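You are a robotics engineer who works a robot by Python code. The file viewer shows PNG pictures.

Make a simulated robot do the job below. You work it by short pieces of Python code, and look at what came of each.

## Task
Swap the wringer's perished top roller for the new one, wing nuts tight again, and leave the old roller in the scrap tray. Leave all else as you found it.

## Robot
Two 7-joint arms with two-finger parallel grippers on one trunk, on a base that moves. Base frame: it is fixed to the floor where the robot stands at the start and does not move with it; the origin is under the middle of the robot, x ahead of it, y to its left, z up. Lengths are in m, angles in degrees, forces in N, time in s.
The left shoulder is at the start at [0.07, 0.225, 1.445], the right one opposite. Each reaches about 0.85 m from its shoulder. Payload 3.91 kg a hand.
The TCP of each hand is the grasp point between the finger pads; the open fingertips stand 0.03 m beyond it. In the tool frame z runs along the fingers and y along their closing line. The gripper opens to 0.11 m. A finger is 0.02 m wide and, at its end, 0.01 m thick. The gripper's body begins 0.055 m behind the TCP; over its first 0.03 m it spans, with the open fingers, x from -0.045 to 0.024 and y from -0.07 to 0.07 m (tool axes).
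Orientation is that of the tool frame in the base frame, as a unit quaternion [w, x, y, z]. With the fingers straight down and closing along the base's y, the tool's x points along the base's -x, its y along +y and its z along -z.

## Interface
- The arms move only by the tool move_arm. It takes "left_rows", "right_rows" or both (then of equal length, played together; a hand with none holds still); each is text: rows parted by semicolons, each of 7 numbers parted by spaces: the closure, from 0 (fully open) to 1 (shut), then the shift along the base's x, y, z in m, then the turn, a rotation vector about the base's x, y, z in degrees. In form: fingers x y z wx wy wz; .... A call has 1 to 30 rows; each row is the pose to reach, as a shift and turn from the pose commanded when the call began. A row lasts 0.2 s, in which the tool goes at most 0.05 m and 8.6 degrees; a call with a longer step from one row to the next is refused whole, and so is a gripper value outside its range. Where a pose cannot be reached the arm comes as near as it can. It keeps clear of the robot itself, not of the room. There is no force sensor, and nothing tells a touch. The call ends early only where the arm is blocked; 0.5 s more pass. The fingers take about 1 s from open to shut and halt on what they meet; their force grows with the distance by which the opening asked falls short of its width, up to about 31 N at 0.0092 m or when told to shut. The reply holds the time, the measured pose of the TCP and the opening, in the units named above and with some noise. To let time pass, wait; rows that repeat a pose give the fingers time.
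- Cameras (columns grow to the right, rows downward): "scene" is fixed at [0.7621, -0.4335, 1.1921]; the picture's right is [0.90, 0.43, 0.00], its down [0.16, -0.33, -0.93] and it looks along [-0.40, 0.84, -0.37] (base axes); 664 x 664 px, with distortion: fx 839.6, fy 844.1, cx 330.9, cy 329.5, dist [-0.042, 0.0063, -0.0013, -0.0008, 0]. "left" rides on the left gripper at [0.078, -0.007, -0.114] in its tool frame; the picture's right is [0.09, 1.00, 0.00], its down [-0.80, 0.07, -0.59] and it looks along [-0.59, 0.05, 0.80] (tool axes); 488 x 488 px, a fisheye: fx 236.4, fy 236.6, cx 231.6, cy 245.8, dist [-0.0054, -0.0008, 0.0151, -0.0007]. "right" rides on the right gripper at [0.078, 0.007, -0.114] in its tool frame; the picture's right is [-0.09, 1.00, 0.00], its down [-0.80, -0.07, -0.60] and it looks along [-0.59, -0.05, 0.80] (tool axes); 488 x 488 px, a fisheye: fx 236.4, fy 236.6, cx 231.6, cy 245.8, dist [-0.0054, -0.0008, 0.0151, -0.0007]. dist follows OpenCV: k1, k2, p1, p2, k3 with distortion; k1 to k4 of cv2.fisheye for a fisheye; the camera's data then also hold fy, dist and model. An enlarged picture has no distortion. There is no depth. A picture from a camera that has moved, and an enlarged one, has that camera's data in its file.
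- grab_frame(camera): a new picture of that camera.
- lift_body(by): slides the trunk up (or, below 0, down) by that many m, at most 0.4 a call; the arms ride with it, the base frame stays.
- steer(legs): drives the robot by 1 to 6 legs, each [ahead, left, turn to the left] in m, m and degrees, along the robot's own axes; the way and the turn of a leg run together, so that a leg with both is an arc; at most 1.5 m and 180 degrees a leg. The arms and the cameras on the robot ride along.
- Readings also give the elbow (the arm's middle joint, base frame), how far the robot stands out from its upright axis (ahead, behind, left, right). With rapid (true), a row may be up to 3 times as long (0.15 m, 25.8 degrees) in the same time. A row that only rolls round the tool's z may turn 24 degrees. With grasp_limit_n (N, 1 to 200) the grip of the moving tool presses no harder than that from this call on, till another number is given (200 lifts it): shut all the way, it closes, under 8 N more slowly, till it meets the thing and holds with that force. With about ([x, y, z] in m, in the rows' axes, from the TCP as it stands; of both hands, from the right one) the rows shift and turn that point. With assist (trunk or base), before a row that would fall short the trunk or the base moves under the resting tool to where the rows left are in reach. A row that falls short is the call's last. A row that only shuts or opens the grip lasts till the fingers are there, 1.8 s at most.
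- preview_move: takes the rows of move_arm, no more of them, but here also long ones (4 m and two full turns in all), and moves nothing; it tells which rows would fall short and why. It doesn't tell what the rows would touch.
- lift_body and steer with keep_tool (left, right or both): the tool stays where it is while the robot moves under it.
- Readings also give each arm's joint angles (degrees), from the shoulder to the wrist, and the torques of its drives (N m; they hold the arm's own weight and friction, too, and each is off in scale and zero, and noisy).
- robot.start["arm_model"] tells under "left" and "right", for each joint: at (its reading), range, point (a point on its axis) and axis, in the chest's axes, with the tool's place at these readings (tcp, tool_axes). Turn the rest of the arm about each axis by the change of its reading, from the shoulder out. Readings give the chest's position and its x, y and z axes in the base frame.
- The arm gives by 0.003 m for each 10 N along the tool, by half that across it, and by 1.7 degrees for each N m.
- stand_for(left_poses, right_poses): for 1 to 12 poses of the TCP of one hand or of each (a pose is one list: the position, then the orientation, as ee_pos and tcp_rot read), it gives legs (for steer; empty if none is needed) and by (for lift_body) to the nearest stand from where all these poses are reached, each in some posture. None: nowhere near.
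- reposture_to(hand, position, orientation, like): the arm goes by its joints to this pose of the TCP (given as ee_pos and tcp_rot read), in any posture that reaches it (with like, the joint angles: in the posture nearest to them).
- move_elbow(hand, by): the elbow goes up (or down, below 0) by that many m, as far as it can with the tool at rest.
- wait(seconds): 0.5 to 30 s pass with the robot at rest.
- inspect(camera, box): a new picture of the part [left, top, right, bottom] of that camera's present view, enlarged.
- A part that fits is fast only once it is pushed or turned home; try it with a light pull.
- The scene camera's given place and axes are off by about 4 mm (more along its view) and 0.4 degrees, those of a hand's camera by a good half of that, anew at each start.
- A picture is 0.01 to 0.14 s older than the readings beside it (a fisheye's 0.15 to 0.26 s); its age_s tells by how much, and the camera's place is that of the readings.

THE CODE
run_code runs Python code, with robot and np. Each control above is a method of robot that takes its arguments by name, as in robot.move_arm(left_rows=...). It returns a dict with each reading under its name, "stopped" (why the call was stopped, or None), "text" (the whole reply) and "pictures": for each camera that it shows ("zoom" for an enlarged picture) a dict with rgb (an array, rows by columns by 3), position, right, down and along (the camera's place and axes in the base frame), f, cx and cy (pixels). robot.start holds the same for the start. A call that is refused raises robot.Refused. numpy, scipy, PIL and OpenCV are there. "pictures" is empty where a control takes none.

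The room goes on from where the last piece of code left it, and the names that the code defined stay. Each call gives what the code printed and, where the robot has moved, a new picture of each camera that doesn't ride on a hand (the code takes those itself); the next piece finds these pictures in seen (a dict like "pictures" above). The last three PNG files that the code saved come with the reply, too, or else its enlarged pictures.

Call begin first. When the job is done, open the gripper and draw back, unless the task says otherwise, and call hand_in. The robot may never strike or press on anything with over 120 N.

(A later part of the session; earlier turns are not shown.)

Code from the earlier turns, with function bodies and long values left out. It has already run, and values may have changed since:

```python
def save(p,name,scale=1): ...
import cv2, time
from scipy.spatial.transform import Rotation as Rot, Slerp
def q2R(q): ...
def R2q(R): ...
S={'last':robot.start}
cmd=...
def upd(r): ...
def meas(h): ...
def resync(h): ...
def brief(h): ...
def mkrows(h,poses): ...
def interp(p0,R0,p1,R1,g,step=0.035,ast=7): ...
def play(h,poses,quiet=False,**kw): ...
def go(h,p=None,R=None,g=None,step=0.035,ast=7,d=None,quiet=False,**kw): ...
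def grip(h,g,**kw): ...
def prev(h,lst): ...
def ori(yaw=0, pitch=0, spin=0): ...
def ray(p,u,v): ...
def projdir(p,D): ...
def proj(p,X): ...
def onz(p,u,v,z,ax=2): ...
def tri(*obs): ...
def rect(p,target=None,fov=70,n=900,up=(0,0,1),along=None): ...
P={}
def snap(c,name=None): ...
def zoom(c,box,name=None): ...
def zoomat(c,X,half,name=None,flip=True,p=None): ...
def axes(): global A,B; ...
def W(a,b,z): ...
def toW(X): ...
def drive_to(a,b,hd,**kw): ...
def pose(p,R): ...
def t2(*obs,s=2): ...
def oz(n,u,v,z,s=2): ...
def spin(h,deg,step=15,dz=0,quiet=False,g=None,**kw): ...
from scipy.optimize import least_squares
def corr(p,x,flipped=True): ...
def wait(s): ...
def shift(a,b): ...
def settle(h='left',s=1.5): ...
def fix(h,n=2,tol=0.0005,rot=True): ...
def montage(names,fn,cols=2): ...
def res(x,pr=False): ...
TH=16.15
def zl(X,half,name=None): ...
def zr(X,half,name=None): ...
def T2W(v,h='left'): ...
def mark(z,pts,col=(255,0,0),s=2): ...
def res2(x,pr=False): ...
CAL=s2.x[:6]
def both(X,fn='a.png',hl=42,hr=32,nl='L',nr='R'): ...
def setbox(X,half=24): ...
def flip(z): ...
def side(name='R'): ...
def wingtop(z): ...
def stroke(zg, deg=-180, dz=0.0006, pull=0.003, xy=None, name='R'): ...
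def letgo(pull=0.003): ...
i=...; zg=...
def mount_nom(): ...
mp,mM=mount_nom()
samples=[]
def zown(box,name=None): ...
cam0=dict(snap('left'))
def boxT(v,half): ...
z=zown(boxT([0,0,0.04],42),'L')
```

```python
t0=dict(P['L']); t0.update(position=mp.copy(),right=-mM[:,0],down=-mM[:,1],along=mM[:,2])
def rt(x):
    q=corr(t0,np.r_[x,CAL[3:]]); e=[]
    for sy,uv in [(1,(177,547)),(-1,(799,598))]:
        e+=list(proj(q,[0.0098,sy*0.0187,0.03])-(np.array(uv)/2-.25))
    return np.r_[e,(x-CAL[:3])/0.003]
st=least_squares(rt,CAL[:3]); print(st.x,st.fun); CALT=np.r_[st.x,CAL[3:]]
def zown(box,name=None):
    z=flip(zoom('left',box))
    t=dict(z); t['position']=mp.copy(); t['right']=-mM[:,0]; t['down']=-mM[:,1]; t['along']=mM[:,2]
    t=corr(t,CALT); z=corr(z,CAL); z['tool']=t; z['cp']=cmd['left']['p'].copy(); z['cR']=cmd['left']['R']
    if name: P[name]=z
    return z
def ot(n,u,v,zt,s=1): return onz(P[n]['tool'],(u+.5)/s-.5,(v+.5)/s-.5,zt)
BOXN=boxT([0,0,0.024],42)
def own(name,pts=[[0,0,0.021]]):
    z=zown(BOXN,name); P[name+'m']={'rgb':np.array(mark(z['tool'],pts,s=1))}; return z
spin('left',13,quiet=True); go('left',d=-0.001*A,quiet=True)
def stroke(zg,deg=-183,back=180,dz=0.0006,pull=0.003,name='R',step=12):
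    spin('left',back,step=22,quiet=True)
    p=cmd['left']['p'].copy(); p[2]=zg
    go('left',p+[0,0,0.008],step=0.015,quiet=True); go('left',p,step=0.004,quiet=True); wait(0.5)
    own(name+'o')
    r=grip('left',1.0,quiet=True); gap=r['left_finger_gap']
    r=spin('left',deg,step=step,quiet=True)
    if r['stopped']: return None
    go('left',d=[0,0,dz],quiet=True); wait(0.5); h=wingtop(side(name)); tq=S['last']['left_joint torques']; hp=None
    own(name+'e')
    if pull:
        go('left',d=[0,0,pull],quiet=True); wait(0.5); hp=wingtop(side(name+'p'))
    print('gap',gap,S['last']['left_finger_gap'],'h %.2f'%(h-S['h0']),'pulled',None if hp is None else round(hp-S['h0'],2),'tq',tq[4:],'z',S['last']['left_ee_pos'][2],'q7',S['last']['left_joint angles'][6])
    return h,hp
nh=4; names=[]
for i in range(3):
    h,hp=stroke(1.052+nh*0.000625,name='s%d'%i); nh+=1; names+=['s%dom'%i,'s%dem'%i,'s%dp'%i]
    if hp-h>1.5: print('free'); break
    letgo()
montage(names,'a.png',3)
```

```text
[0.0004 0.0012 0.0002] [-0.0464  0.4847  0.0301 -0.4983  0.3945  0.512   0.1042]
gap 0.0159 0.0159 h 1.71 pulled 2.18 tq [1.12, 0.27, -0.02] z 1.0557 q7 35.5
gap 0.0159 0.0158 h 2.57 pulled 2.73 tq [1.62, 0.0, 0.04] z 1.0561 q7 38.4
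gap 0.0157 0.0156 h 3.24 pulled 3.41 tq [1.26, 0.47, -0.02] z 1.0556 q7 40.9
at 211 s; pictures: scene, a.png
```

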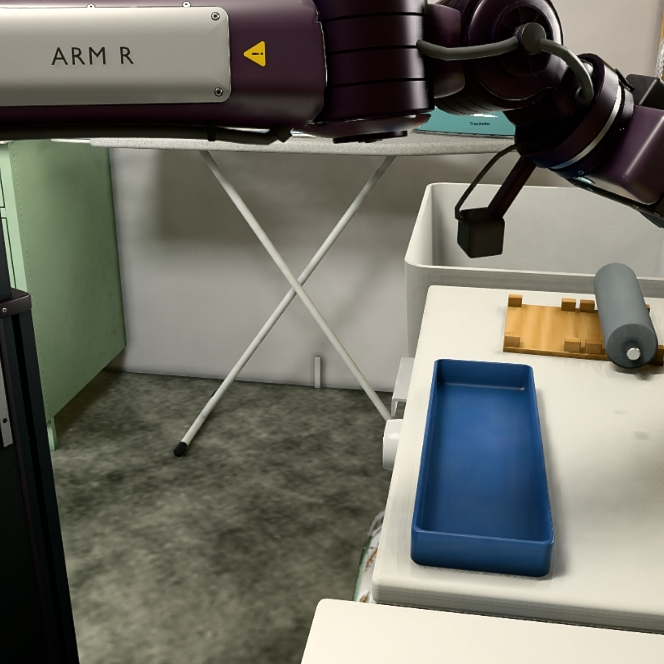

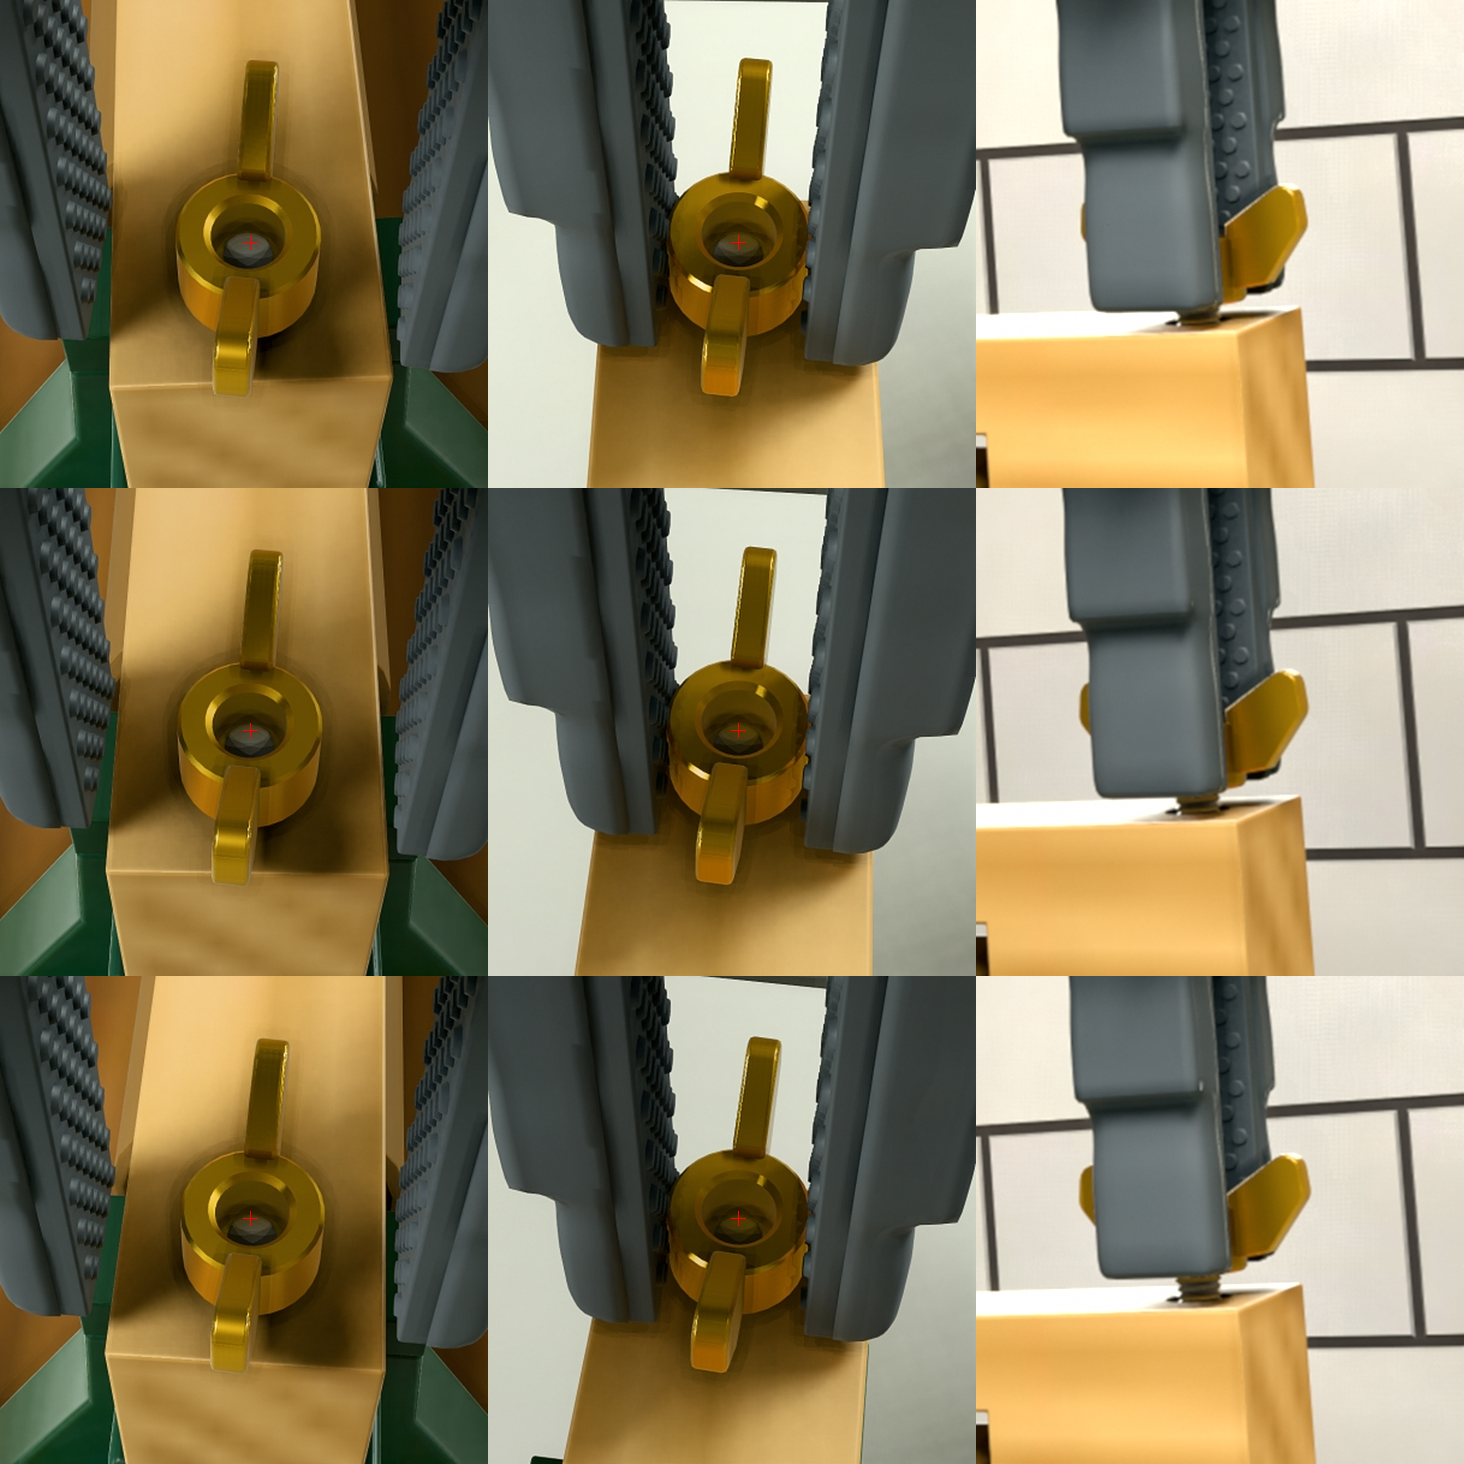

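```python
spin('left',7,quiet=True)
names=[]
for i in range(4):
    h,hp=stroke(1.052+nh*0.000625,deg=-182,back=182,name='s%d'%i); nh+=1; names+=['s%dom'%i,'s%dem'%i,'s%dp'%i]
    if hp-h>1.2: print('free'); break
    letgo()
print(nh)
montage(names[-9:],'a.png',3)
```

```text
gap 0.0157 0.0157 h 3.94 pulled 4.28 tq [1.1, -0.08, 0.0] z 1.0563 q7 33.1
gap 0.0157 0.0157 h 4.47 pulled 8.23 tq [1.01, 0.24, -0.06] z 1.0609 q7 34.5
free
9
at 239 s; pictures: scene, a.png
```

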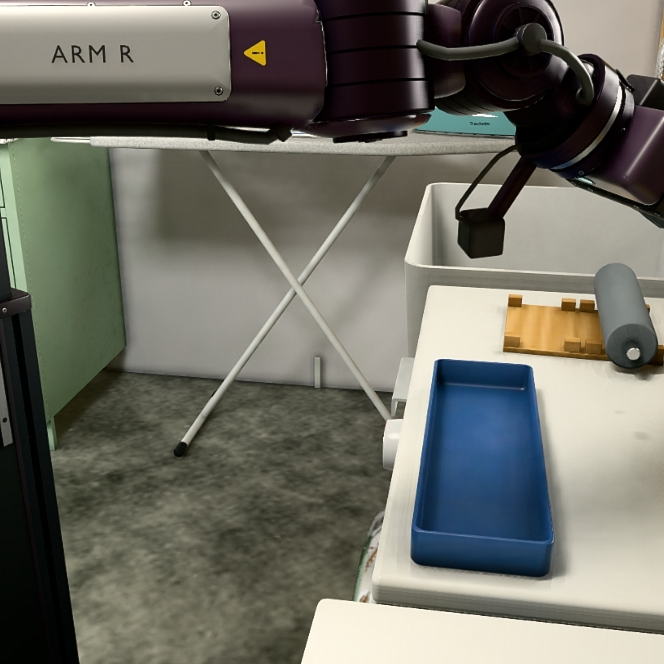

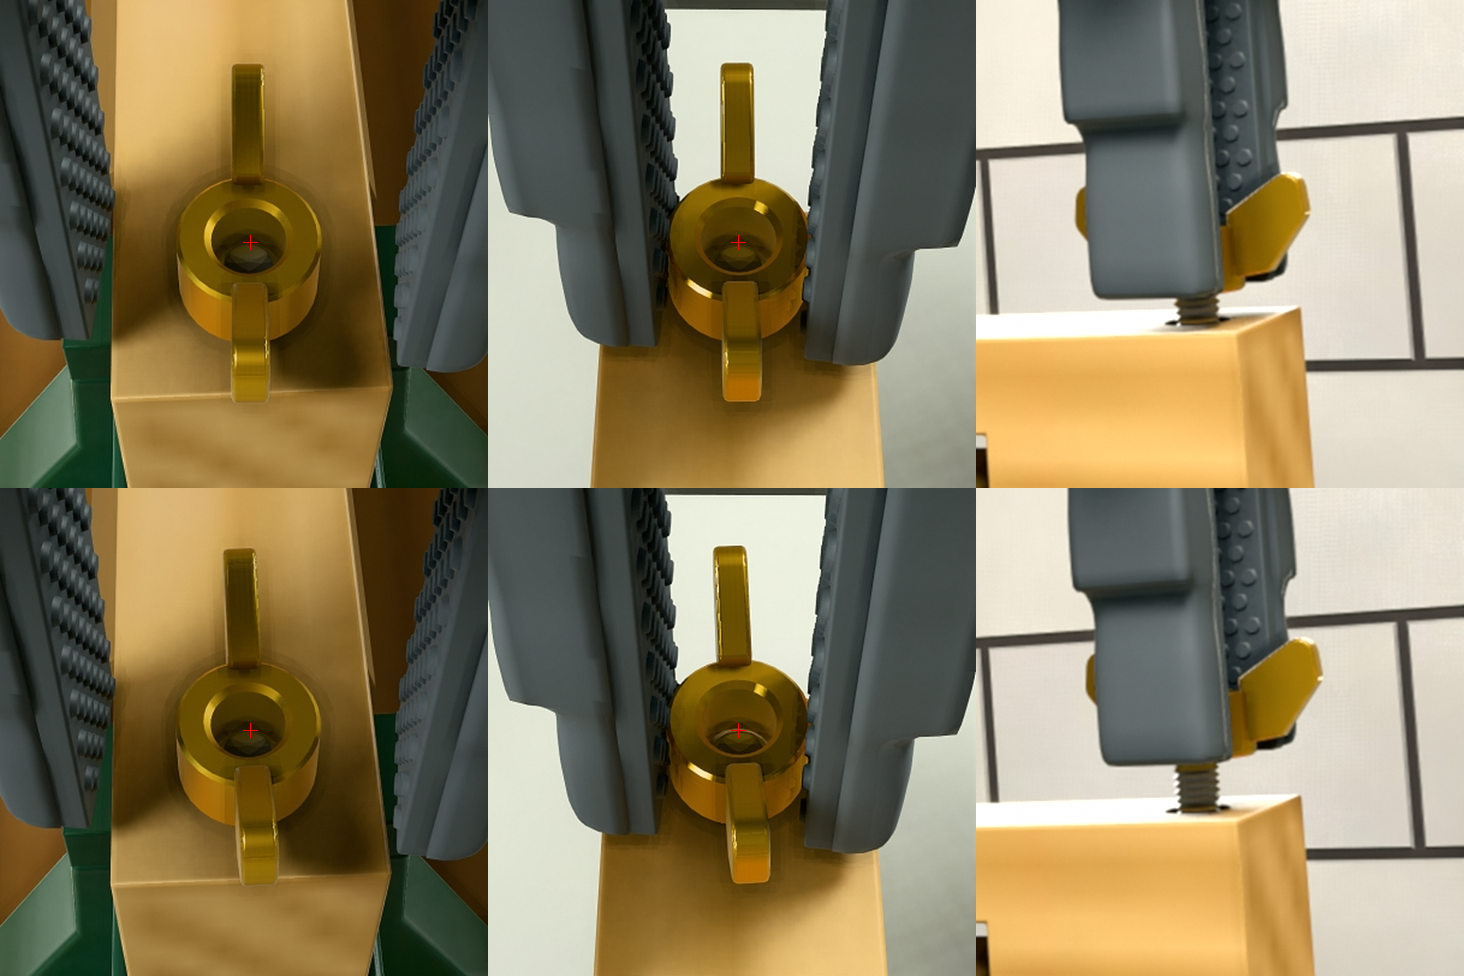

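```python
S['refR']=(cmd['left']['p'].copy(),cmd['left']['R']); print(toW(cmd['left']['p']))
go('left',d=[0,0,0.01],step=0.004); wait(1); side('a1'); own('a2')
go('left',d=[0,0,0.025],step=0.01); wait(1); side('a3'); zown(boxT([0,0,0.04],42),'a4')
montage(['a1','a2m','a3','a4'],'a.png')
go('right',W(-0.2,-0.42,1.05),ori(TH+45,45))
go('left',W(-0.06,-0.10,1.11),step=0.025)
go('left',W(-0.14,-0.10,1.08),ori(TH,0,90),step=0.025);wait(1)
p=corr(snap('left'),CAL,False); P['ov1']=rect(p,along=[0,0,-1],up=A,fov=110,n=1000); save(P['ov1'],'b.png')
p=snap('right'); P['ov2']=rect(p,W(-0.15,-0.1,0.9),fov=90); save(P['ov2'],'c.png')
```

```text
[-0.001  -0.137   1.0606]
left t 240.6 p [0.8823 0.2531 1.0719] err [-0.0005  0.001   0.0013] rerr [-0.2  0.3 -0.1] gap 0.0157 q [85.2, 17.7, -118.0, 27.1, -71.2, 23.7, 34.9] stop None
left t 243.2 p [0.8828 0.2518 1.0957] err [-0.     -0.0003  0.0001] rerr [-0.2  0.5 -0.1] gap 0.0157 q [88.0, 19.4, -116.6, 30.3, -73.7, 22.4, 34.9] stop None
right t 246.8 p [ 0.7713 -0.0735  1.0515] err [0.0009 0.0016 0.0015] rerr [-0.  -0.1 -0.1] gap 0.1102 q [34.2, 13.6, -23.7, 66.0, -67.2, -25.8, 18.0] stop None
left t 248.5 p [0.8141 0.2716 1.1095] err [-0.0018  0.0003 -0.0005] rerr [-0.2  0.3 -0.1] gap 0.0157 q [93.7, 41.1, -111.7, 67.9, -73.0, 9.9, 48.1] stop None
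left t 250.4 p [0.7401 0.2483 1.0808] err [ 0.0011 -0.0007  0.0008] rerr [-0.2  0.3  0.1] gap 0.0157 q [89.7, 49.6, -108.5, 88.7, -71.2, 0.2, 65.1] stop None
at 251 s; pictures: scene, a.png, b.png, c.png
```

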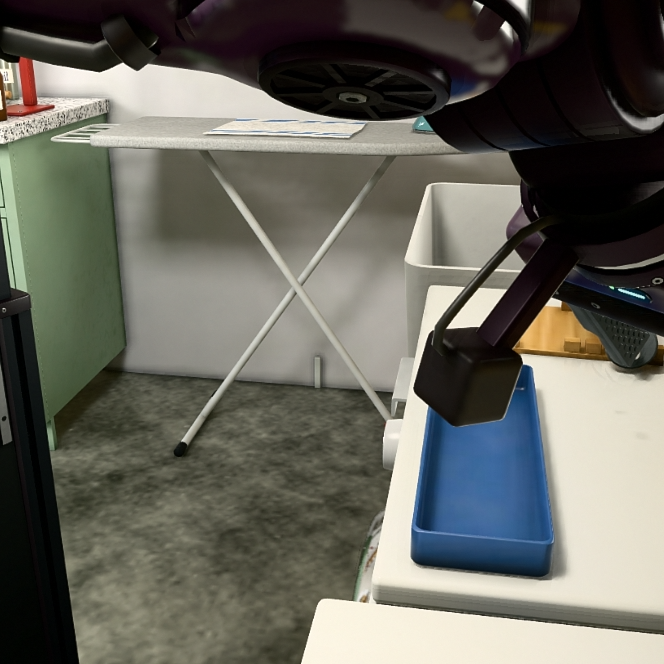

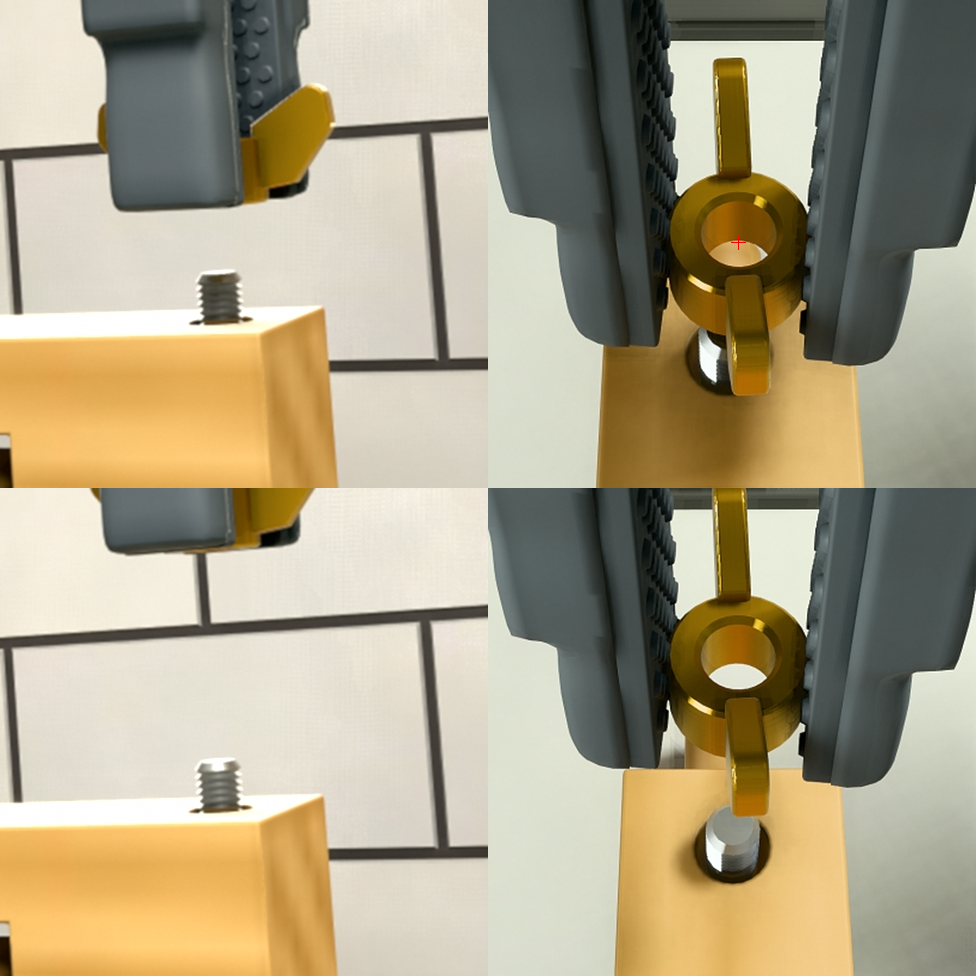

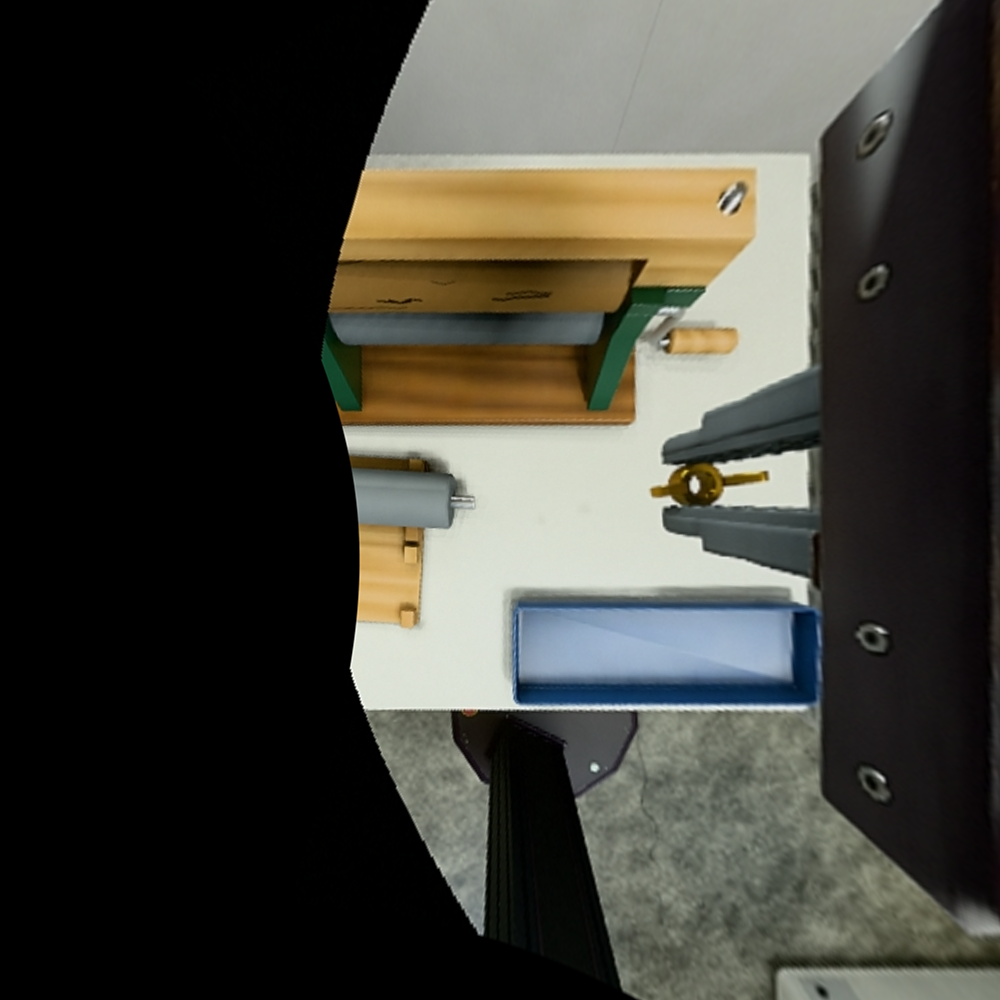

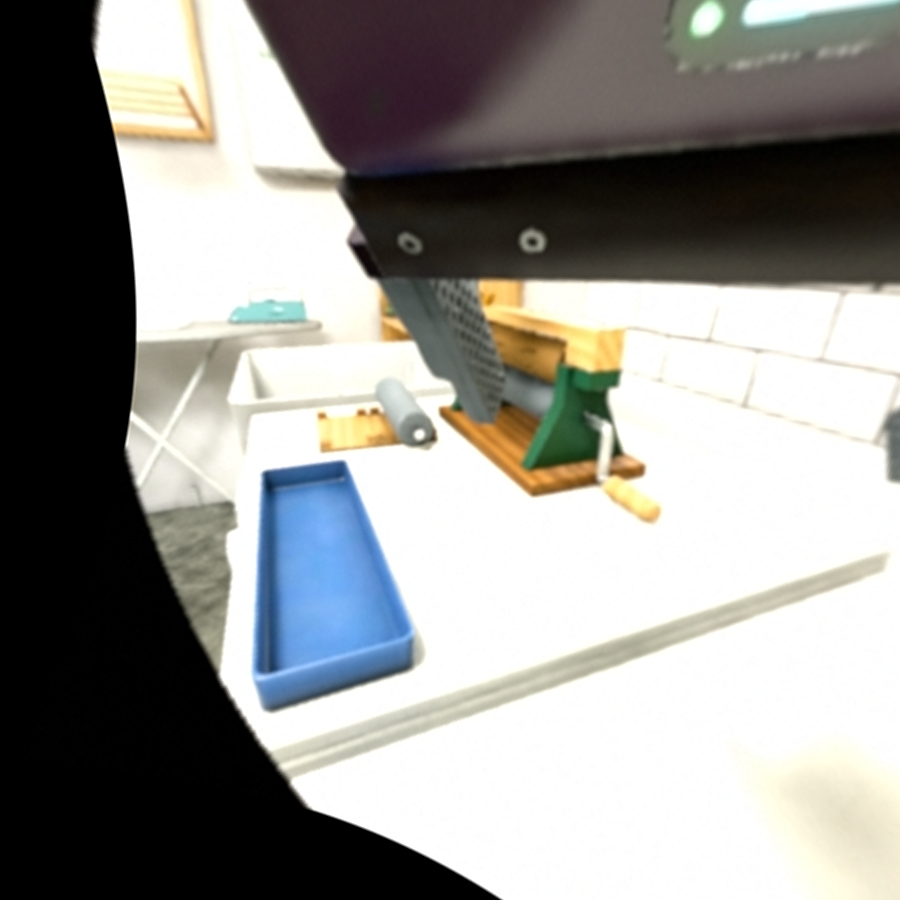

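```python
o1,o2=P['ov1'],P['ov2']
def tw(*o):
    X,e=tri(*o); print(toW(X),e); return X
print('board corner'); tw((o1,634,420),(o2,531,487))
print('rack corner'); tw((o1,415,626),(o2,321,450))
print('new roller pin end'); tw((o1,474,502),(o2,419,434))
print('tray corners'); tw((o1,515,604),(o2,346,462)); tw((o1,515,701),(o2,262,472))
print('tray near',toW(onz(o2,412,634,0.878)),toW(onz(o2,254,677,0.878)))
print('washer edge',toW(onz(o1,808,154,0.85)),toW(onz(o1,500,709,0.85)))
prev('left',[(W(-0.125,-0.06,1.0),ori(TH,0,90)),(W(-0.125,-0.06,0.88),ori(TH,0,90)),(W(-0.125,-0.25,0.88),ori(TH,0,90)),(W(-0.29,-0.17,0.88),ori(TH,0,90))])
```

```text
board corner
[-0.0746 -0.1469  0.8664] [0.0029 0.0029]
rack corner
[-0.2693  0.0598  0.8549] [0.0001 0.0001]
new roller pin end
[-0.1508  0.0012  0.8823] [0.0023 0.0023]
tray corners
[-0.246  -0.0357  0.8731] [0.0035 0.0035]
[-0.334  -0.036   0.8747] [0.003 0.003]
tray near [-0.2506 -0.3092  0.878 ] [-0.3363 -0.3092  0.878 ]
washer edge [ 0.1937 -0.3259  0.85  ] [-0.3526 -0.0227  0.85  ]
every row is in reach
at 251 s; pictures: scene
```

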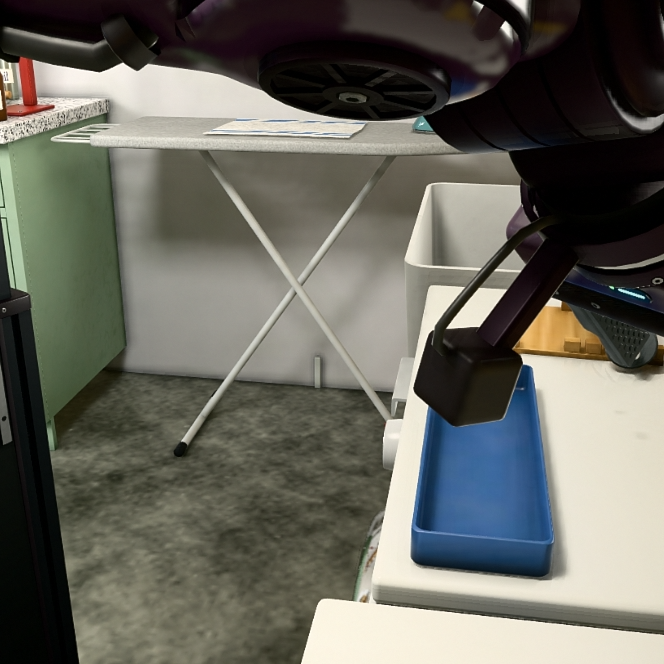

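```python
go('left',W(-0.12,-0.24,1.0),step=0.03)
go('left',W(-0.12,-0.24,0.895),step=0.02); wait(1)
setbox(W(-0.12,-0.24,0.862),22)
names=[]
for i,z in enumerate([0.888,0.884,0.881,0.879]):
    go('left',W(-0.12,-0.24,z),step=0.003,quiet=True); wait(1); side('d%d'%i); names.append('d%d'%i); print(z,S['last']['left_ee_pos'],S['last']['left_joint torques'])
montage(names,'a.png')
```

```text
left t 253.8 p [0.7973 0.1214 0.9999] err [ 0.0001  0.0013 -0.0001] rerr [-0.   0.3  0.1] gap 0.0157 q [79.3, 18.4, -110.0, 53.8, -65.0, 5.1, 64.3] stop None
left t 255.6 p [0.8003 0.1194 0.895 ] err [ 0.0031 -0.0007  0.    ] rerr [-0.   0.2  0.1] gap 0.0157 q [66.0, 2.2, -120.4, 22.4, -54.4, 16.6, 58.1] stop None
0.888 [0.7994, 0.1188, 0.8882] [18.25, -0.71, 2.43, -2.01, -0.13, -0.02, -0.03]
0.884 [0.8017, 0.1182, 0.8827] [18.12, -1.02, 2.19, -2.91, -0.07, 0.05, 0.01]
0.881 [0.8001, 0.1197, 0.8787] [18.36, -0.9, 1.72, -2.87, -0.06, -0.01, -0.04]
0.879 [0.8005, 0.1197, 0.8787] [16.43, -0.61, 1.58, -2.69, 0.11, -0.16, -0.02]
at 264 s; pictures: scene, a.png
```

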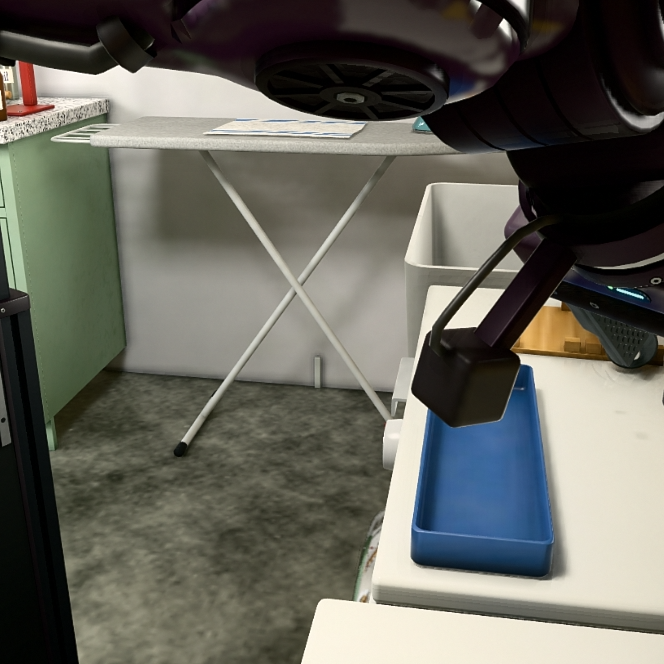

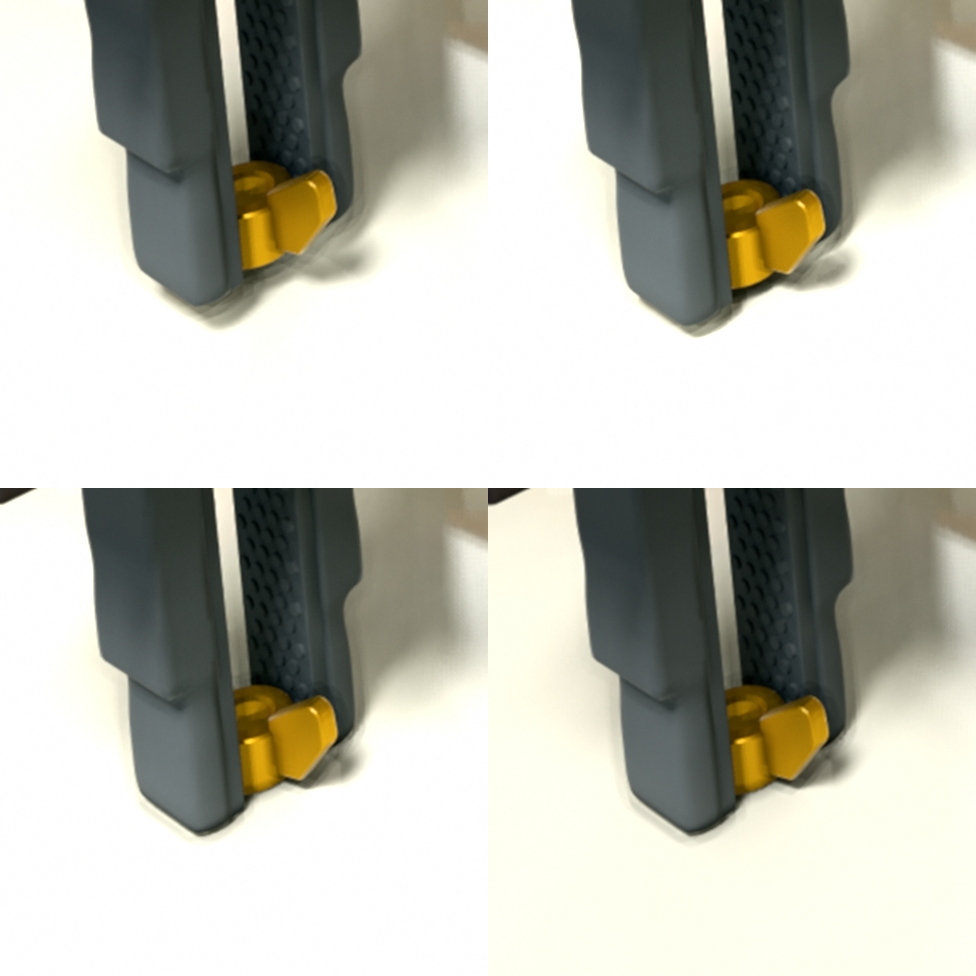

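```python
go('left',W(-0.12,-0.24,0.8805),quiet=True)
S['parkR']=(cmd['left']['p'].copy(),cmd['left']['R'])
grip('left',0.82,quiet=True);grip('left',0.68,quiet=True); wait(0.5); own('pk1')
go('left',d=[0,0,0.04],step=0.01); wait(0.5); side('pk2')
go('left',W(-0.12,-0.2,1.10),step=0.03)
go('left',W(-0.001,0.137,1.09),ori(TH,0,84.5),step=0.035)
go('right',W(-0.2,-0.2,1.06),ori(TH+40,55))
prev('right',[(W(-0.16,0.0,1.06),ori(TH+45,57))])
montage(['pk1m','pk2'],'a.png')
```

```text
left t 268.5 p [0.7972 0.1204 0.9217] err [0.     0.0003 0.0012] rerr [-0.1  0.4  0.1] gap 0.0354 q [70.5, 9.3, -115.6, 36.0, -57.0, 10.3, 60.1] stop None
left t 271.6 p [0.7865 0.1585 1.1006] err [ 0.0004 -0.      0.0006] rerr [-0.1  0.4  0.3] gap 0.0354 q [92.5, 31.2, -109.7, 73.7, -72.8, 7.3, 69.2] stop None
left t 274.4 p [0.8095 0.5156 1.0908] err [0.0029 0.0003 0.0008] rerr [-0.3  0.4 -0. ] gap 0.0354 q [93.4, 52.4, -124.9, 44.9, -67.6, 24.0, 27.8] stop None
right t 276.4 p [0.7113 0.1394 1.0603] err [0.0021 0.0031 0.0003] rerr [0.  0.  0.1] gap 0.1102 q [18.5, 0.3, -37.9, 81.4, -37.7, -33.4, 15.3] stop None
right hand would fall short: row 1 (row 1: the arm would meet the robot's body; short by 0.01 m and 0.0 degrees; the last pose is in reach with the trunk moved by -0.05 m; with assist the robot looks for a place from which the rows are in reach)
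at 276 s; pictures: scene, a.png
```

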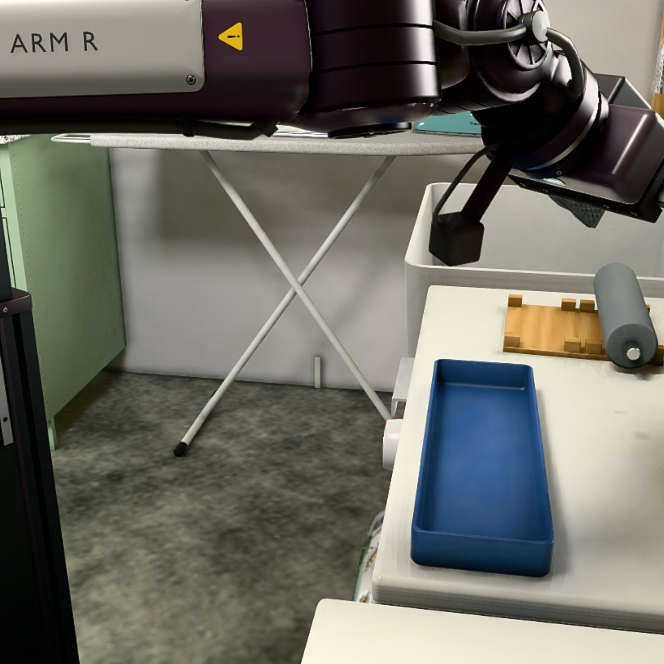

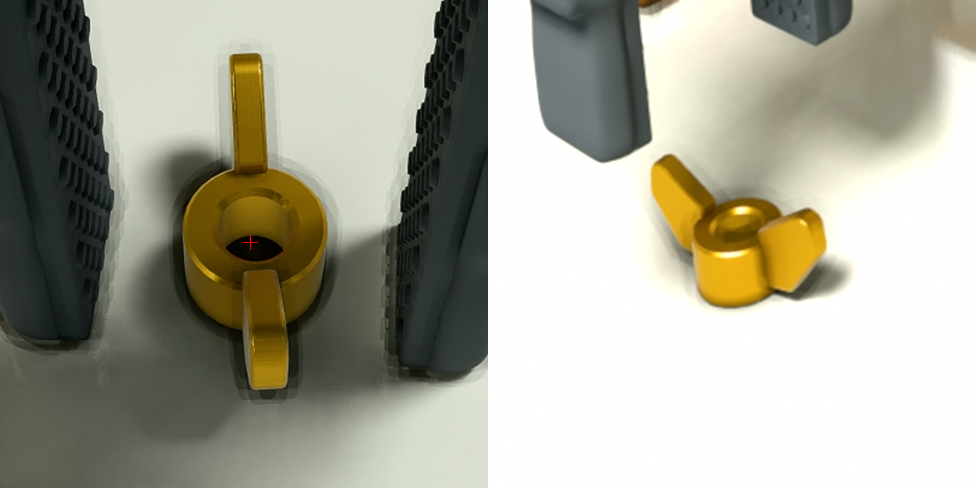

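```python
go('right',W(-0.17,-0.06,1.06),ori(TH+47,57))
spin('left',180,step=22)
go('left',W(-0.001,0.137,1.062),step=0.015); wait(1); own('u0',[[0,0,0.031]])
go('left',W(-0.001,0.137,1.053),step=0.004); wait(1); own('u1',[[0,0,0.022]]); brief('left')
setbox(W(0,0.137,1.035),20); side('u2'); S['h0']=wingtop(P['u2']); print(S['h0'])
montage(['u0m','u1m','u2'],'a.png',3)
```

```text
right t 279.1 p [0.6999 0.2816 1.0621] err [0.0008 0.0025 0.0021] rerr [-0.2 -0.3 -0.3] gap 0.1102 q [34.2, -10.6, -61.5, 62.0, -26.2, -22.6, 25.4] stop None
left t 281.4 p [0.8077 0.5155 1.091 ] err [0.0011 0.0002 0.001 ] rerr [-0.2 -0.1 -0.2] gap 0.0354 q [95.3, 52.9, -127.9, 47.4, -65.5, 24.5, -150.0] stop None
left t 282.7 p [0.8081 0.5162 1.0623] err [0.0015 0.0009 0.0003] rerr [-0.1 -0.1  0.1] gap 0.0354 q [90.7, 51.5, -127.3, 45.0, -62.1, 25.2, -148.8] stop None
left t 284.6 p [0.8068 0.5158 1.0543] err [0.0002 0.0005 0.0013] rerr [-0.1 -0.1  0.1] gap 0.0354 q [89.2, 50.8, -127.2, 43.8, -61.1, 25.8, -148.5] stop None
left t 285.6 p [0.8069 0.5155 1.0542] err [0.0003 0.0002 0.0012] rerr [-0.1 -0.1  0.1] gap 0.0354 q [89.2, 50.8, -127.2, 43.9, -61.0, 25.7, -148.5] stop None
52.60603375082488
at 286 s; pictures: scene, a.png
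```

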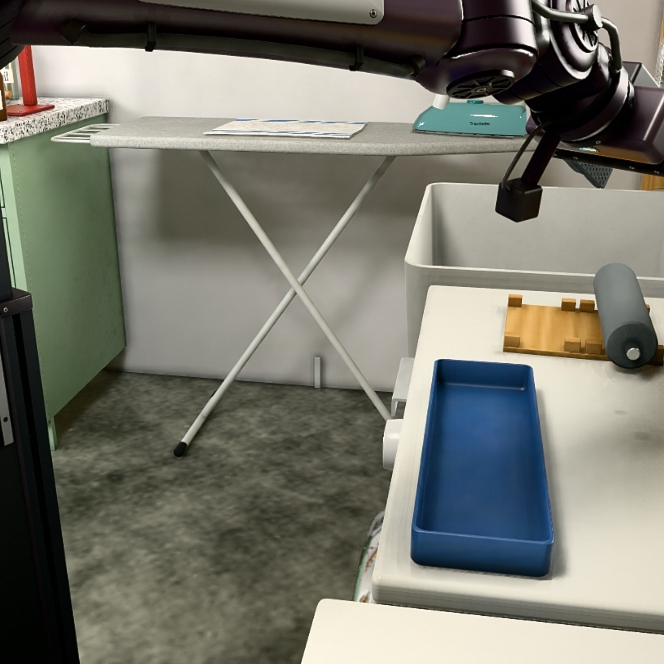

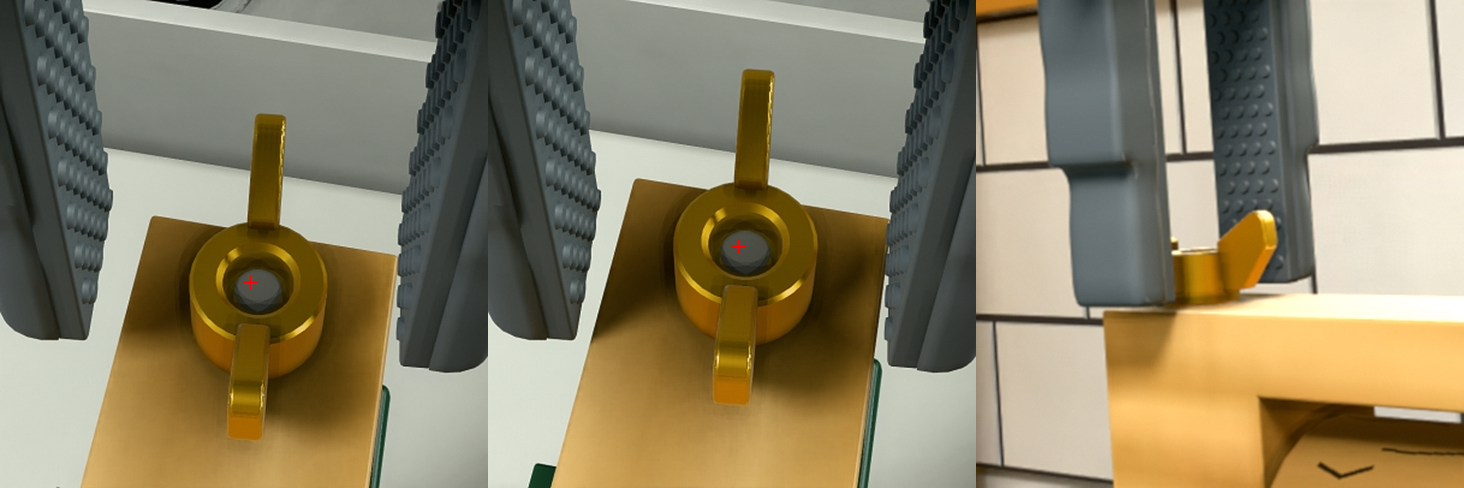

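```python
def wingtop(z,r0=90):
    hsv=cv2.cvtColor(z['rgb'],cv2.COLOR_RGB2HSV)
    m=((hsv[...,0]>14)&(hsv[...,0]<35)&(hsv[...,1]>130)&(hsv[...,2]>60)).astype(np.uint8)
    m=cv2.morphologyEx(m,cv2.MORPH_OPEN,np.ones((3,3))); m[:r0]=0
    rows=np.where(m.sum(1)>=4)[0]
    d=np.dot(S['boxX']-z['position'],z['along'])
    return (244-rows[0])/z['f']*d*1000
S['h0']=wingtop(P['u2']); print(S['h0'])
go('left',W(-0.0002,0.137,1.0525)); grip('left',1.0)
spin('left',-40,step=5); spin('left',-141,step=12); wait(0.5); own('e0'); side('e1'); print(wingtop(P['e1'])-S['h0'])
letgo(0); nh=1; names=['e0m','e0m','e1']
for i in range(3):
    h,hp=stroke(1.0525+nh*0.000625,deg=-181,back=181,name='s%d'%i,pull=0); nh+=1; names+=['s%dom'%i,'s%dem'%i,'s%d'%i]
    letgo(0)
montage(names[-9:],'a.png',3)
```

```text
6.899151967321295
left t 286.0 p [0.8079 0.5153 1.0535] err [ 0.0005 -0.0002  0.001 ] rerr [-0.1 -0.1  0.1] gap 0.0354 q [89.0, 50.5, -127.3, 43.3, -60.9, 26.1, -148.6] stop None
left t 287.0 p [0.8079 0.5158 1.0528] err [0.0005 0.0003 0.0003] rerr [-0.3  0.   0.1] gap 0.016 q [88.8, 50.3, -127.3, 43.0, -60.9, 26.4, -148.7] stop None
left t 288.9 p [0.8081 0.516  1.053 ] err [0.0007 0.0005 0.0005] rerr [ 0.1 -0.1 -0.1] gap 0.016 q [84.5, 51.0, -116.2, 39.9, -66.2, 20.2, -114.7] stop None
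left t 291.9 p [0.8064 0.518  1.0526] err [-0.001   0.0025  0.0001] rerr [-0.3  0.3  0.4] gap 0.016 q [72.5, 47.6, -80.8, 24.7, -78.0, -1.2, 8.9] stop None
0.2308925973125442
gap 0.0157 0.0157 h 0.87 pulled None tq [1.08, 0.03, -0.05] z 1.0536 q7 9.8
gap 0.0157 0.0157 h 1.31 pulled None tq [0.77, -0.12, -0.03] z 1.0554 q7 10.3
gap 0.0157 0.0157 h 2.39 pulled None tq [0.92, 0.05, 0.03] z 1.0561 q7 10.2
at 335 s; pictures: scene, a.png
```

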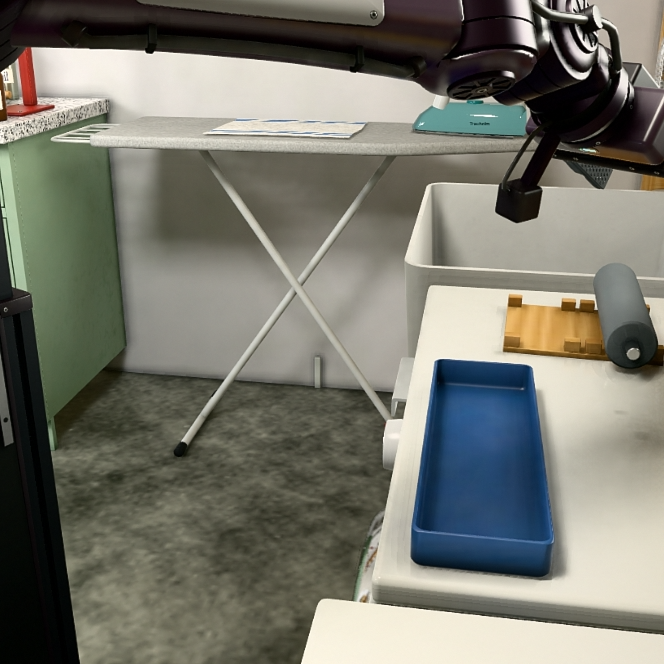

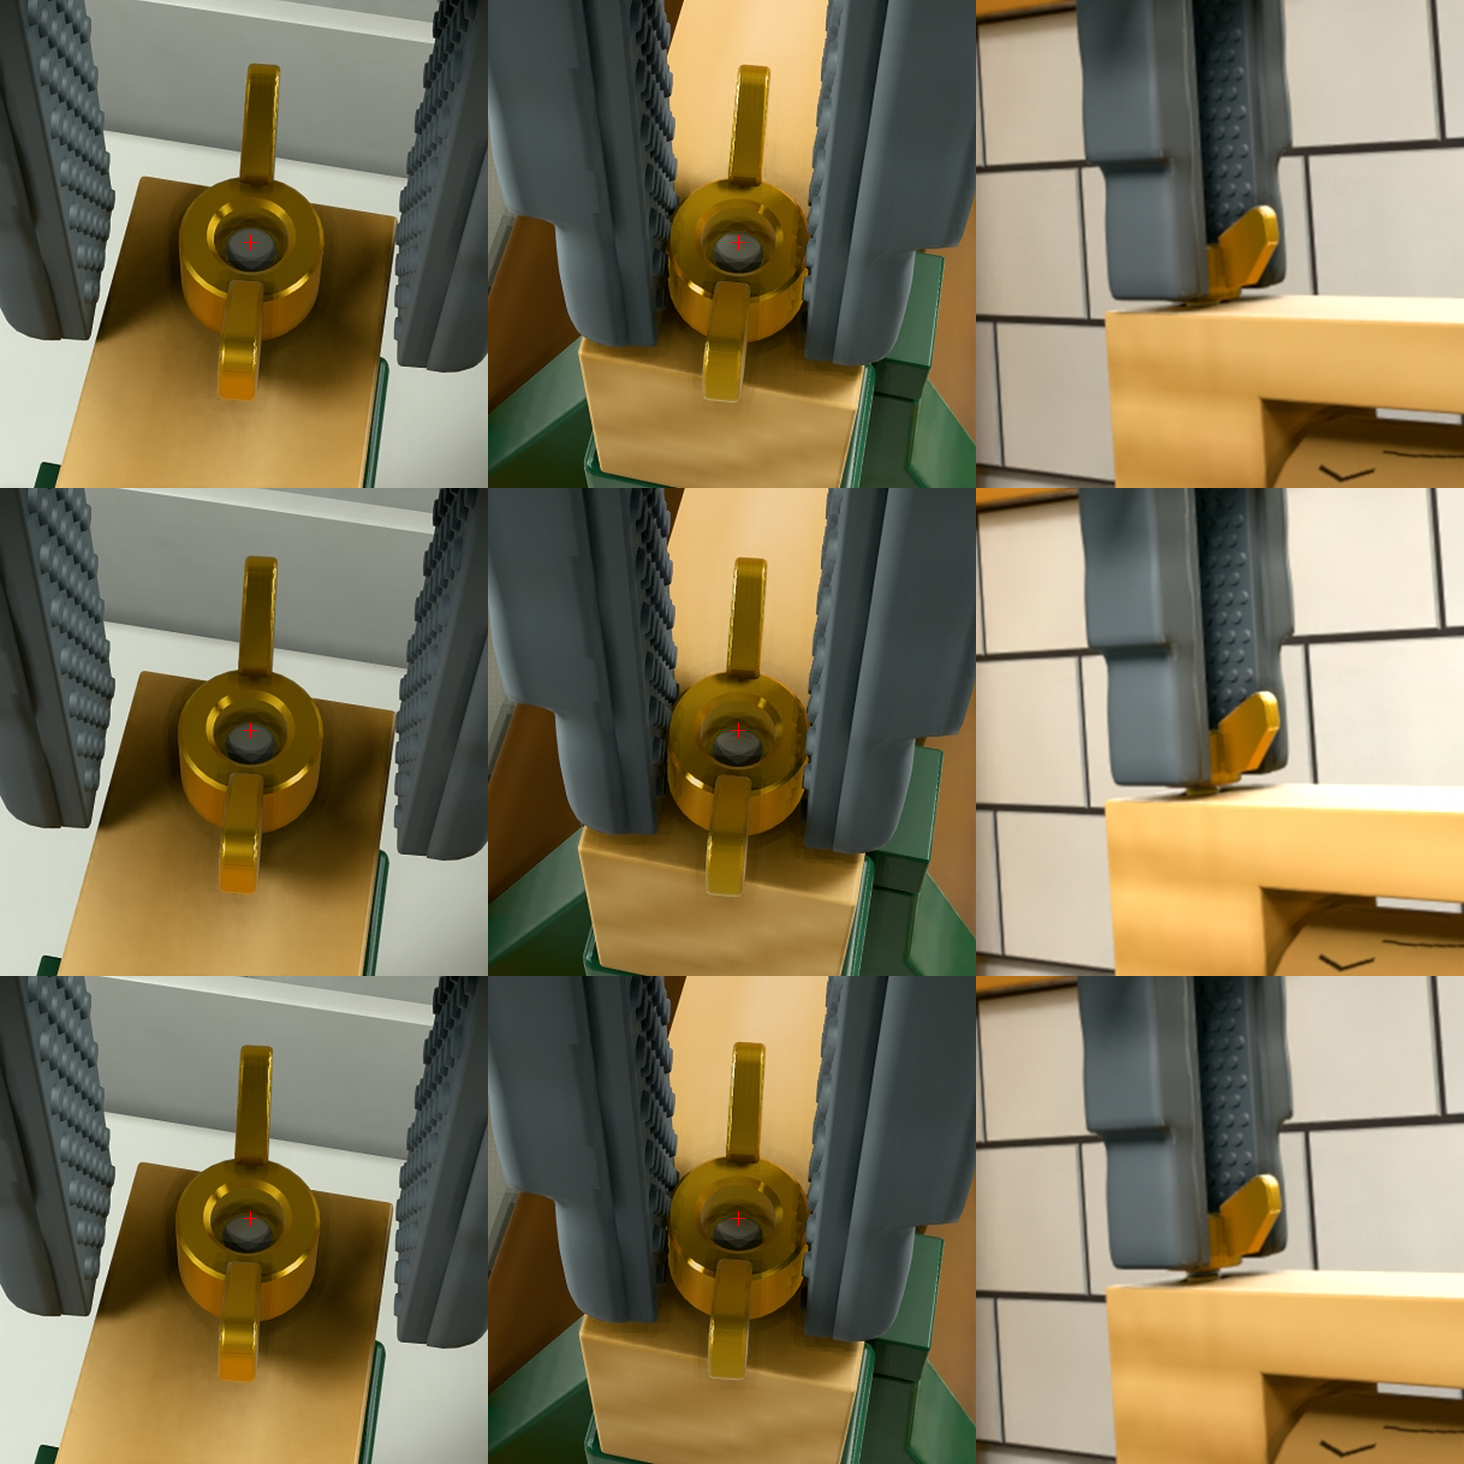

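```python
names=[]
for i in range(6):
    h,hp=stroke(1.0522+nh*0.000625,deg=-180,back=180,name='s%d'%i); nh+=1; names+=['s%dom'%i,'s%dem'%i,'s%dp'%i]
    if hp-h>1.2: print('free'); break
    letgo()
print(nh)
montage(names[-9:],'a.png',3)
```

```text
gap 0.016 0.016 h 3.25 pulled 3.46 tq [0.71, 0.09, 0.02] z 1.0553 q7 11.5
gap 0.0159 0.0159 h 3.47 pulled 3.9 tq [1.1, -0.24, 0.0] z 1.0565 q7 10.4
gap 0.0159 0.0159 h 4.54 pulled 4.95 tq [0.42, 0.31, -0.02] z 1.0572 q7 12.0
gap 0.0161 0.0161 h 5.19 pulled 8.84 tq [0.47, -0.16, -0.1] z 1.0623 q7 12.1
free
8
at 392 s; pictures: scene, a.png
```

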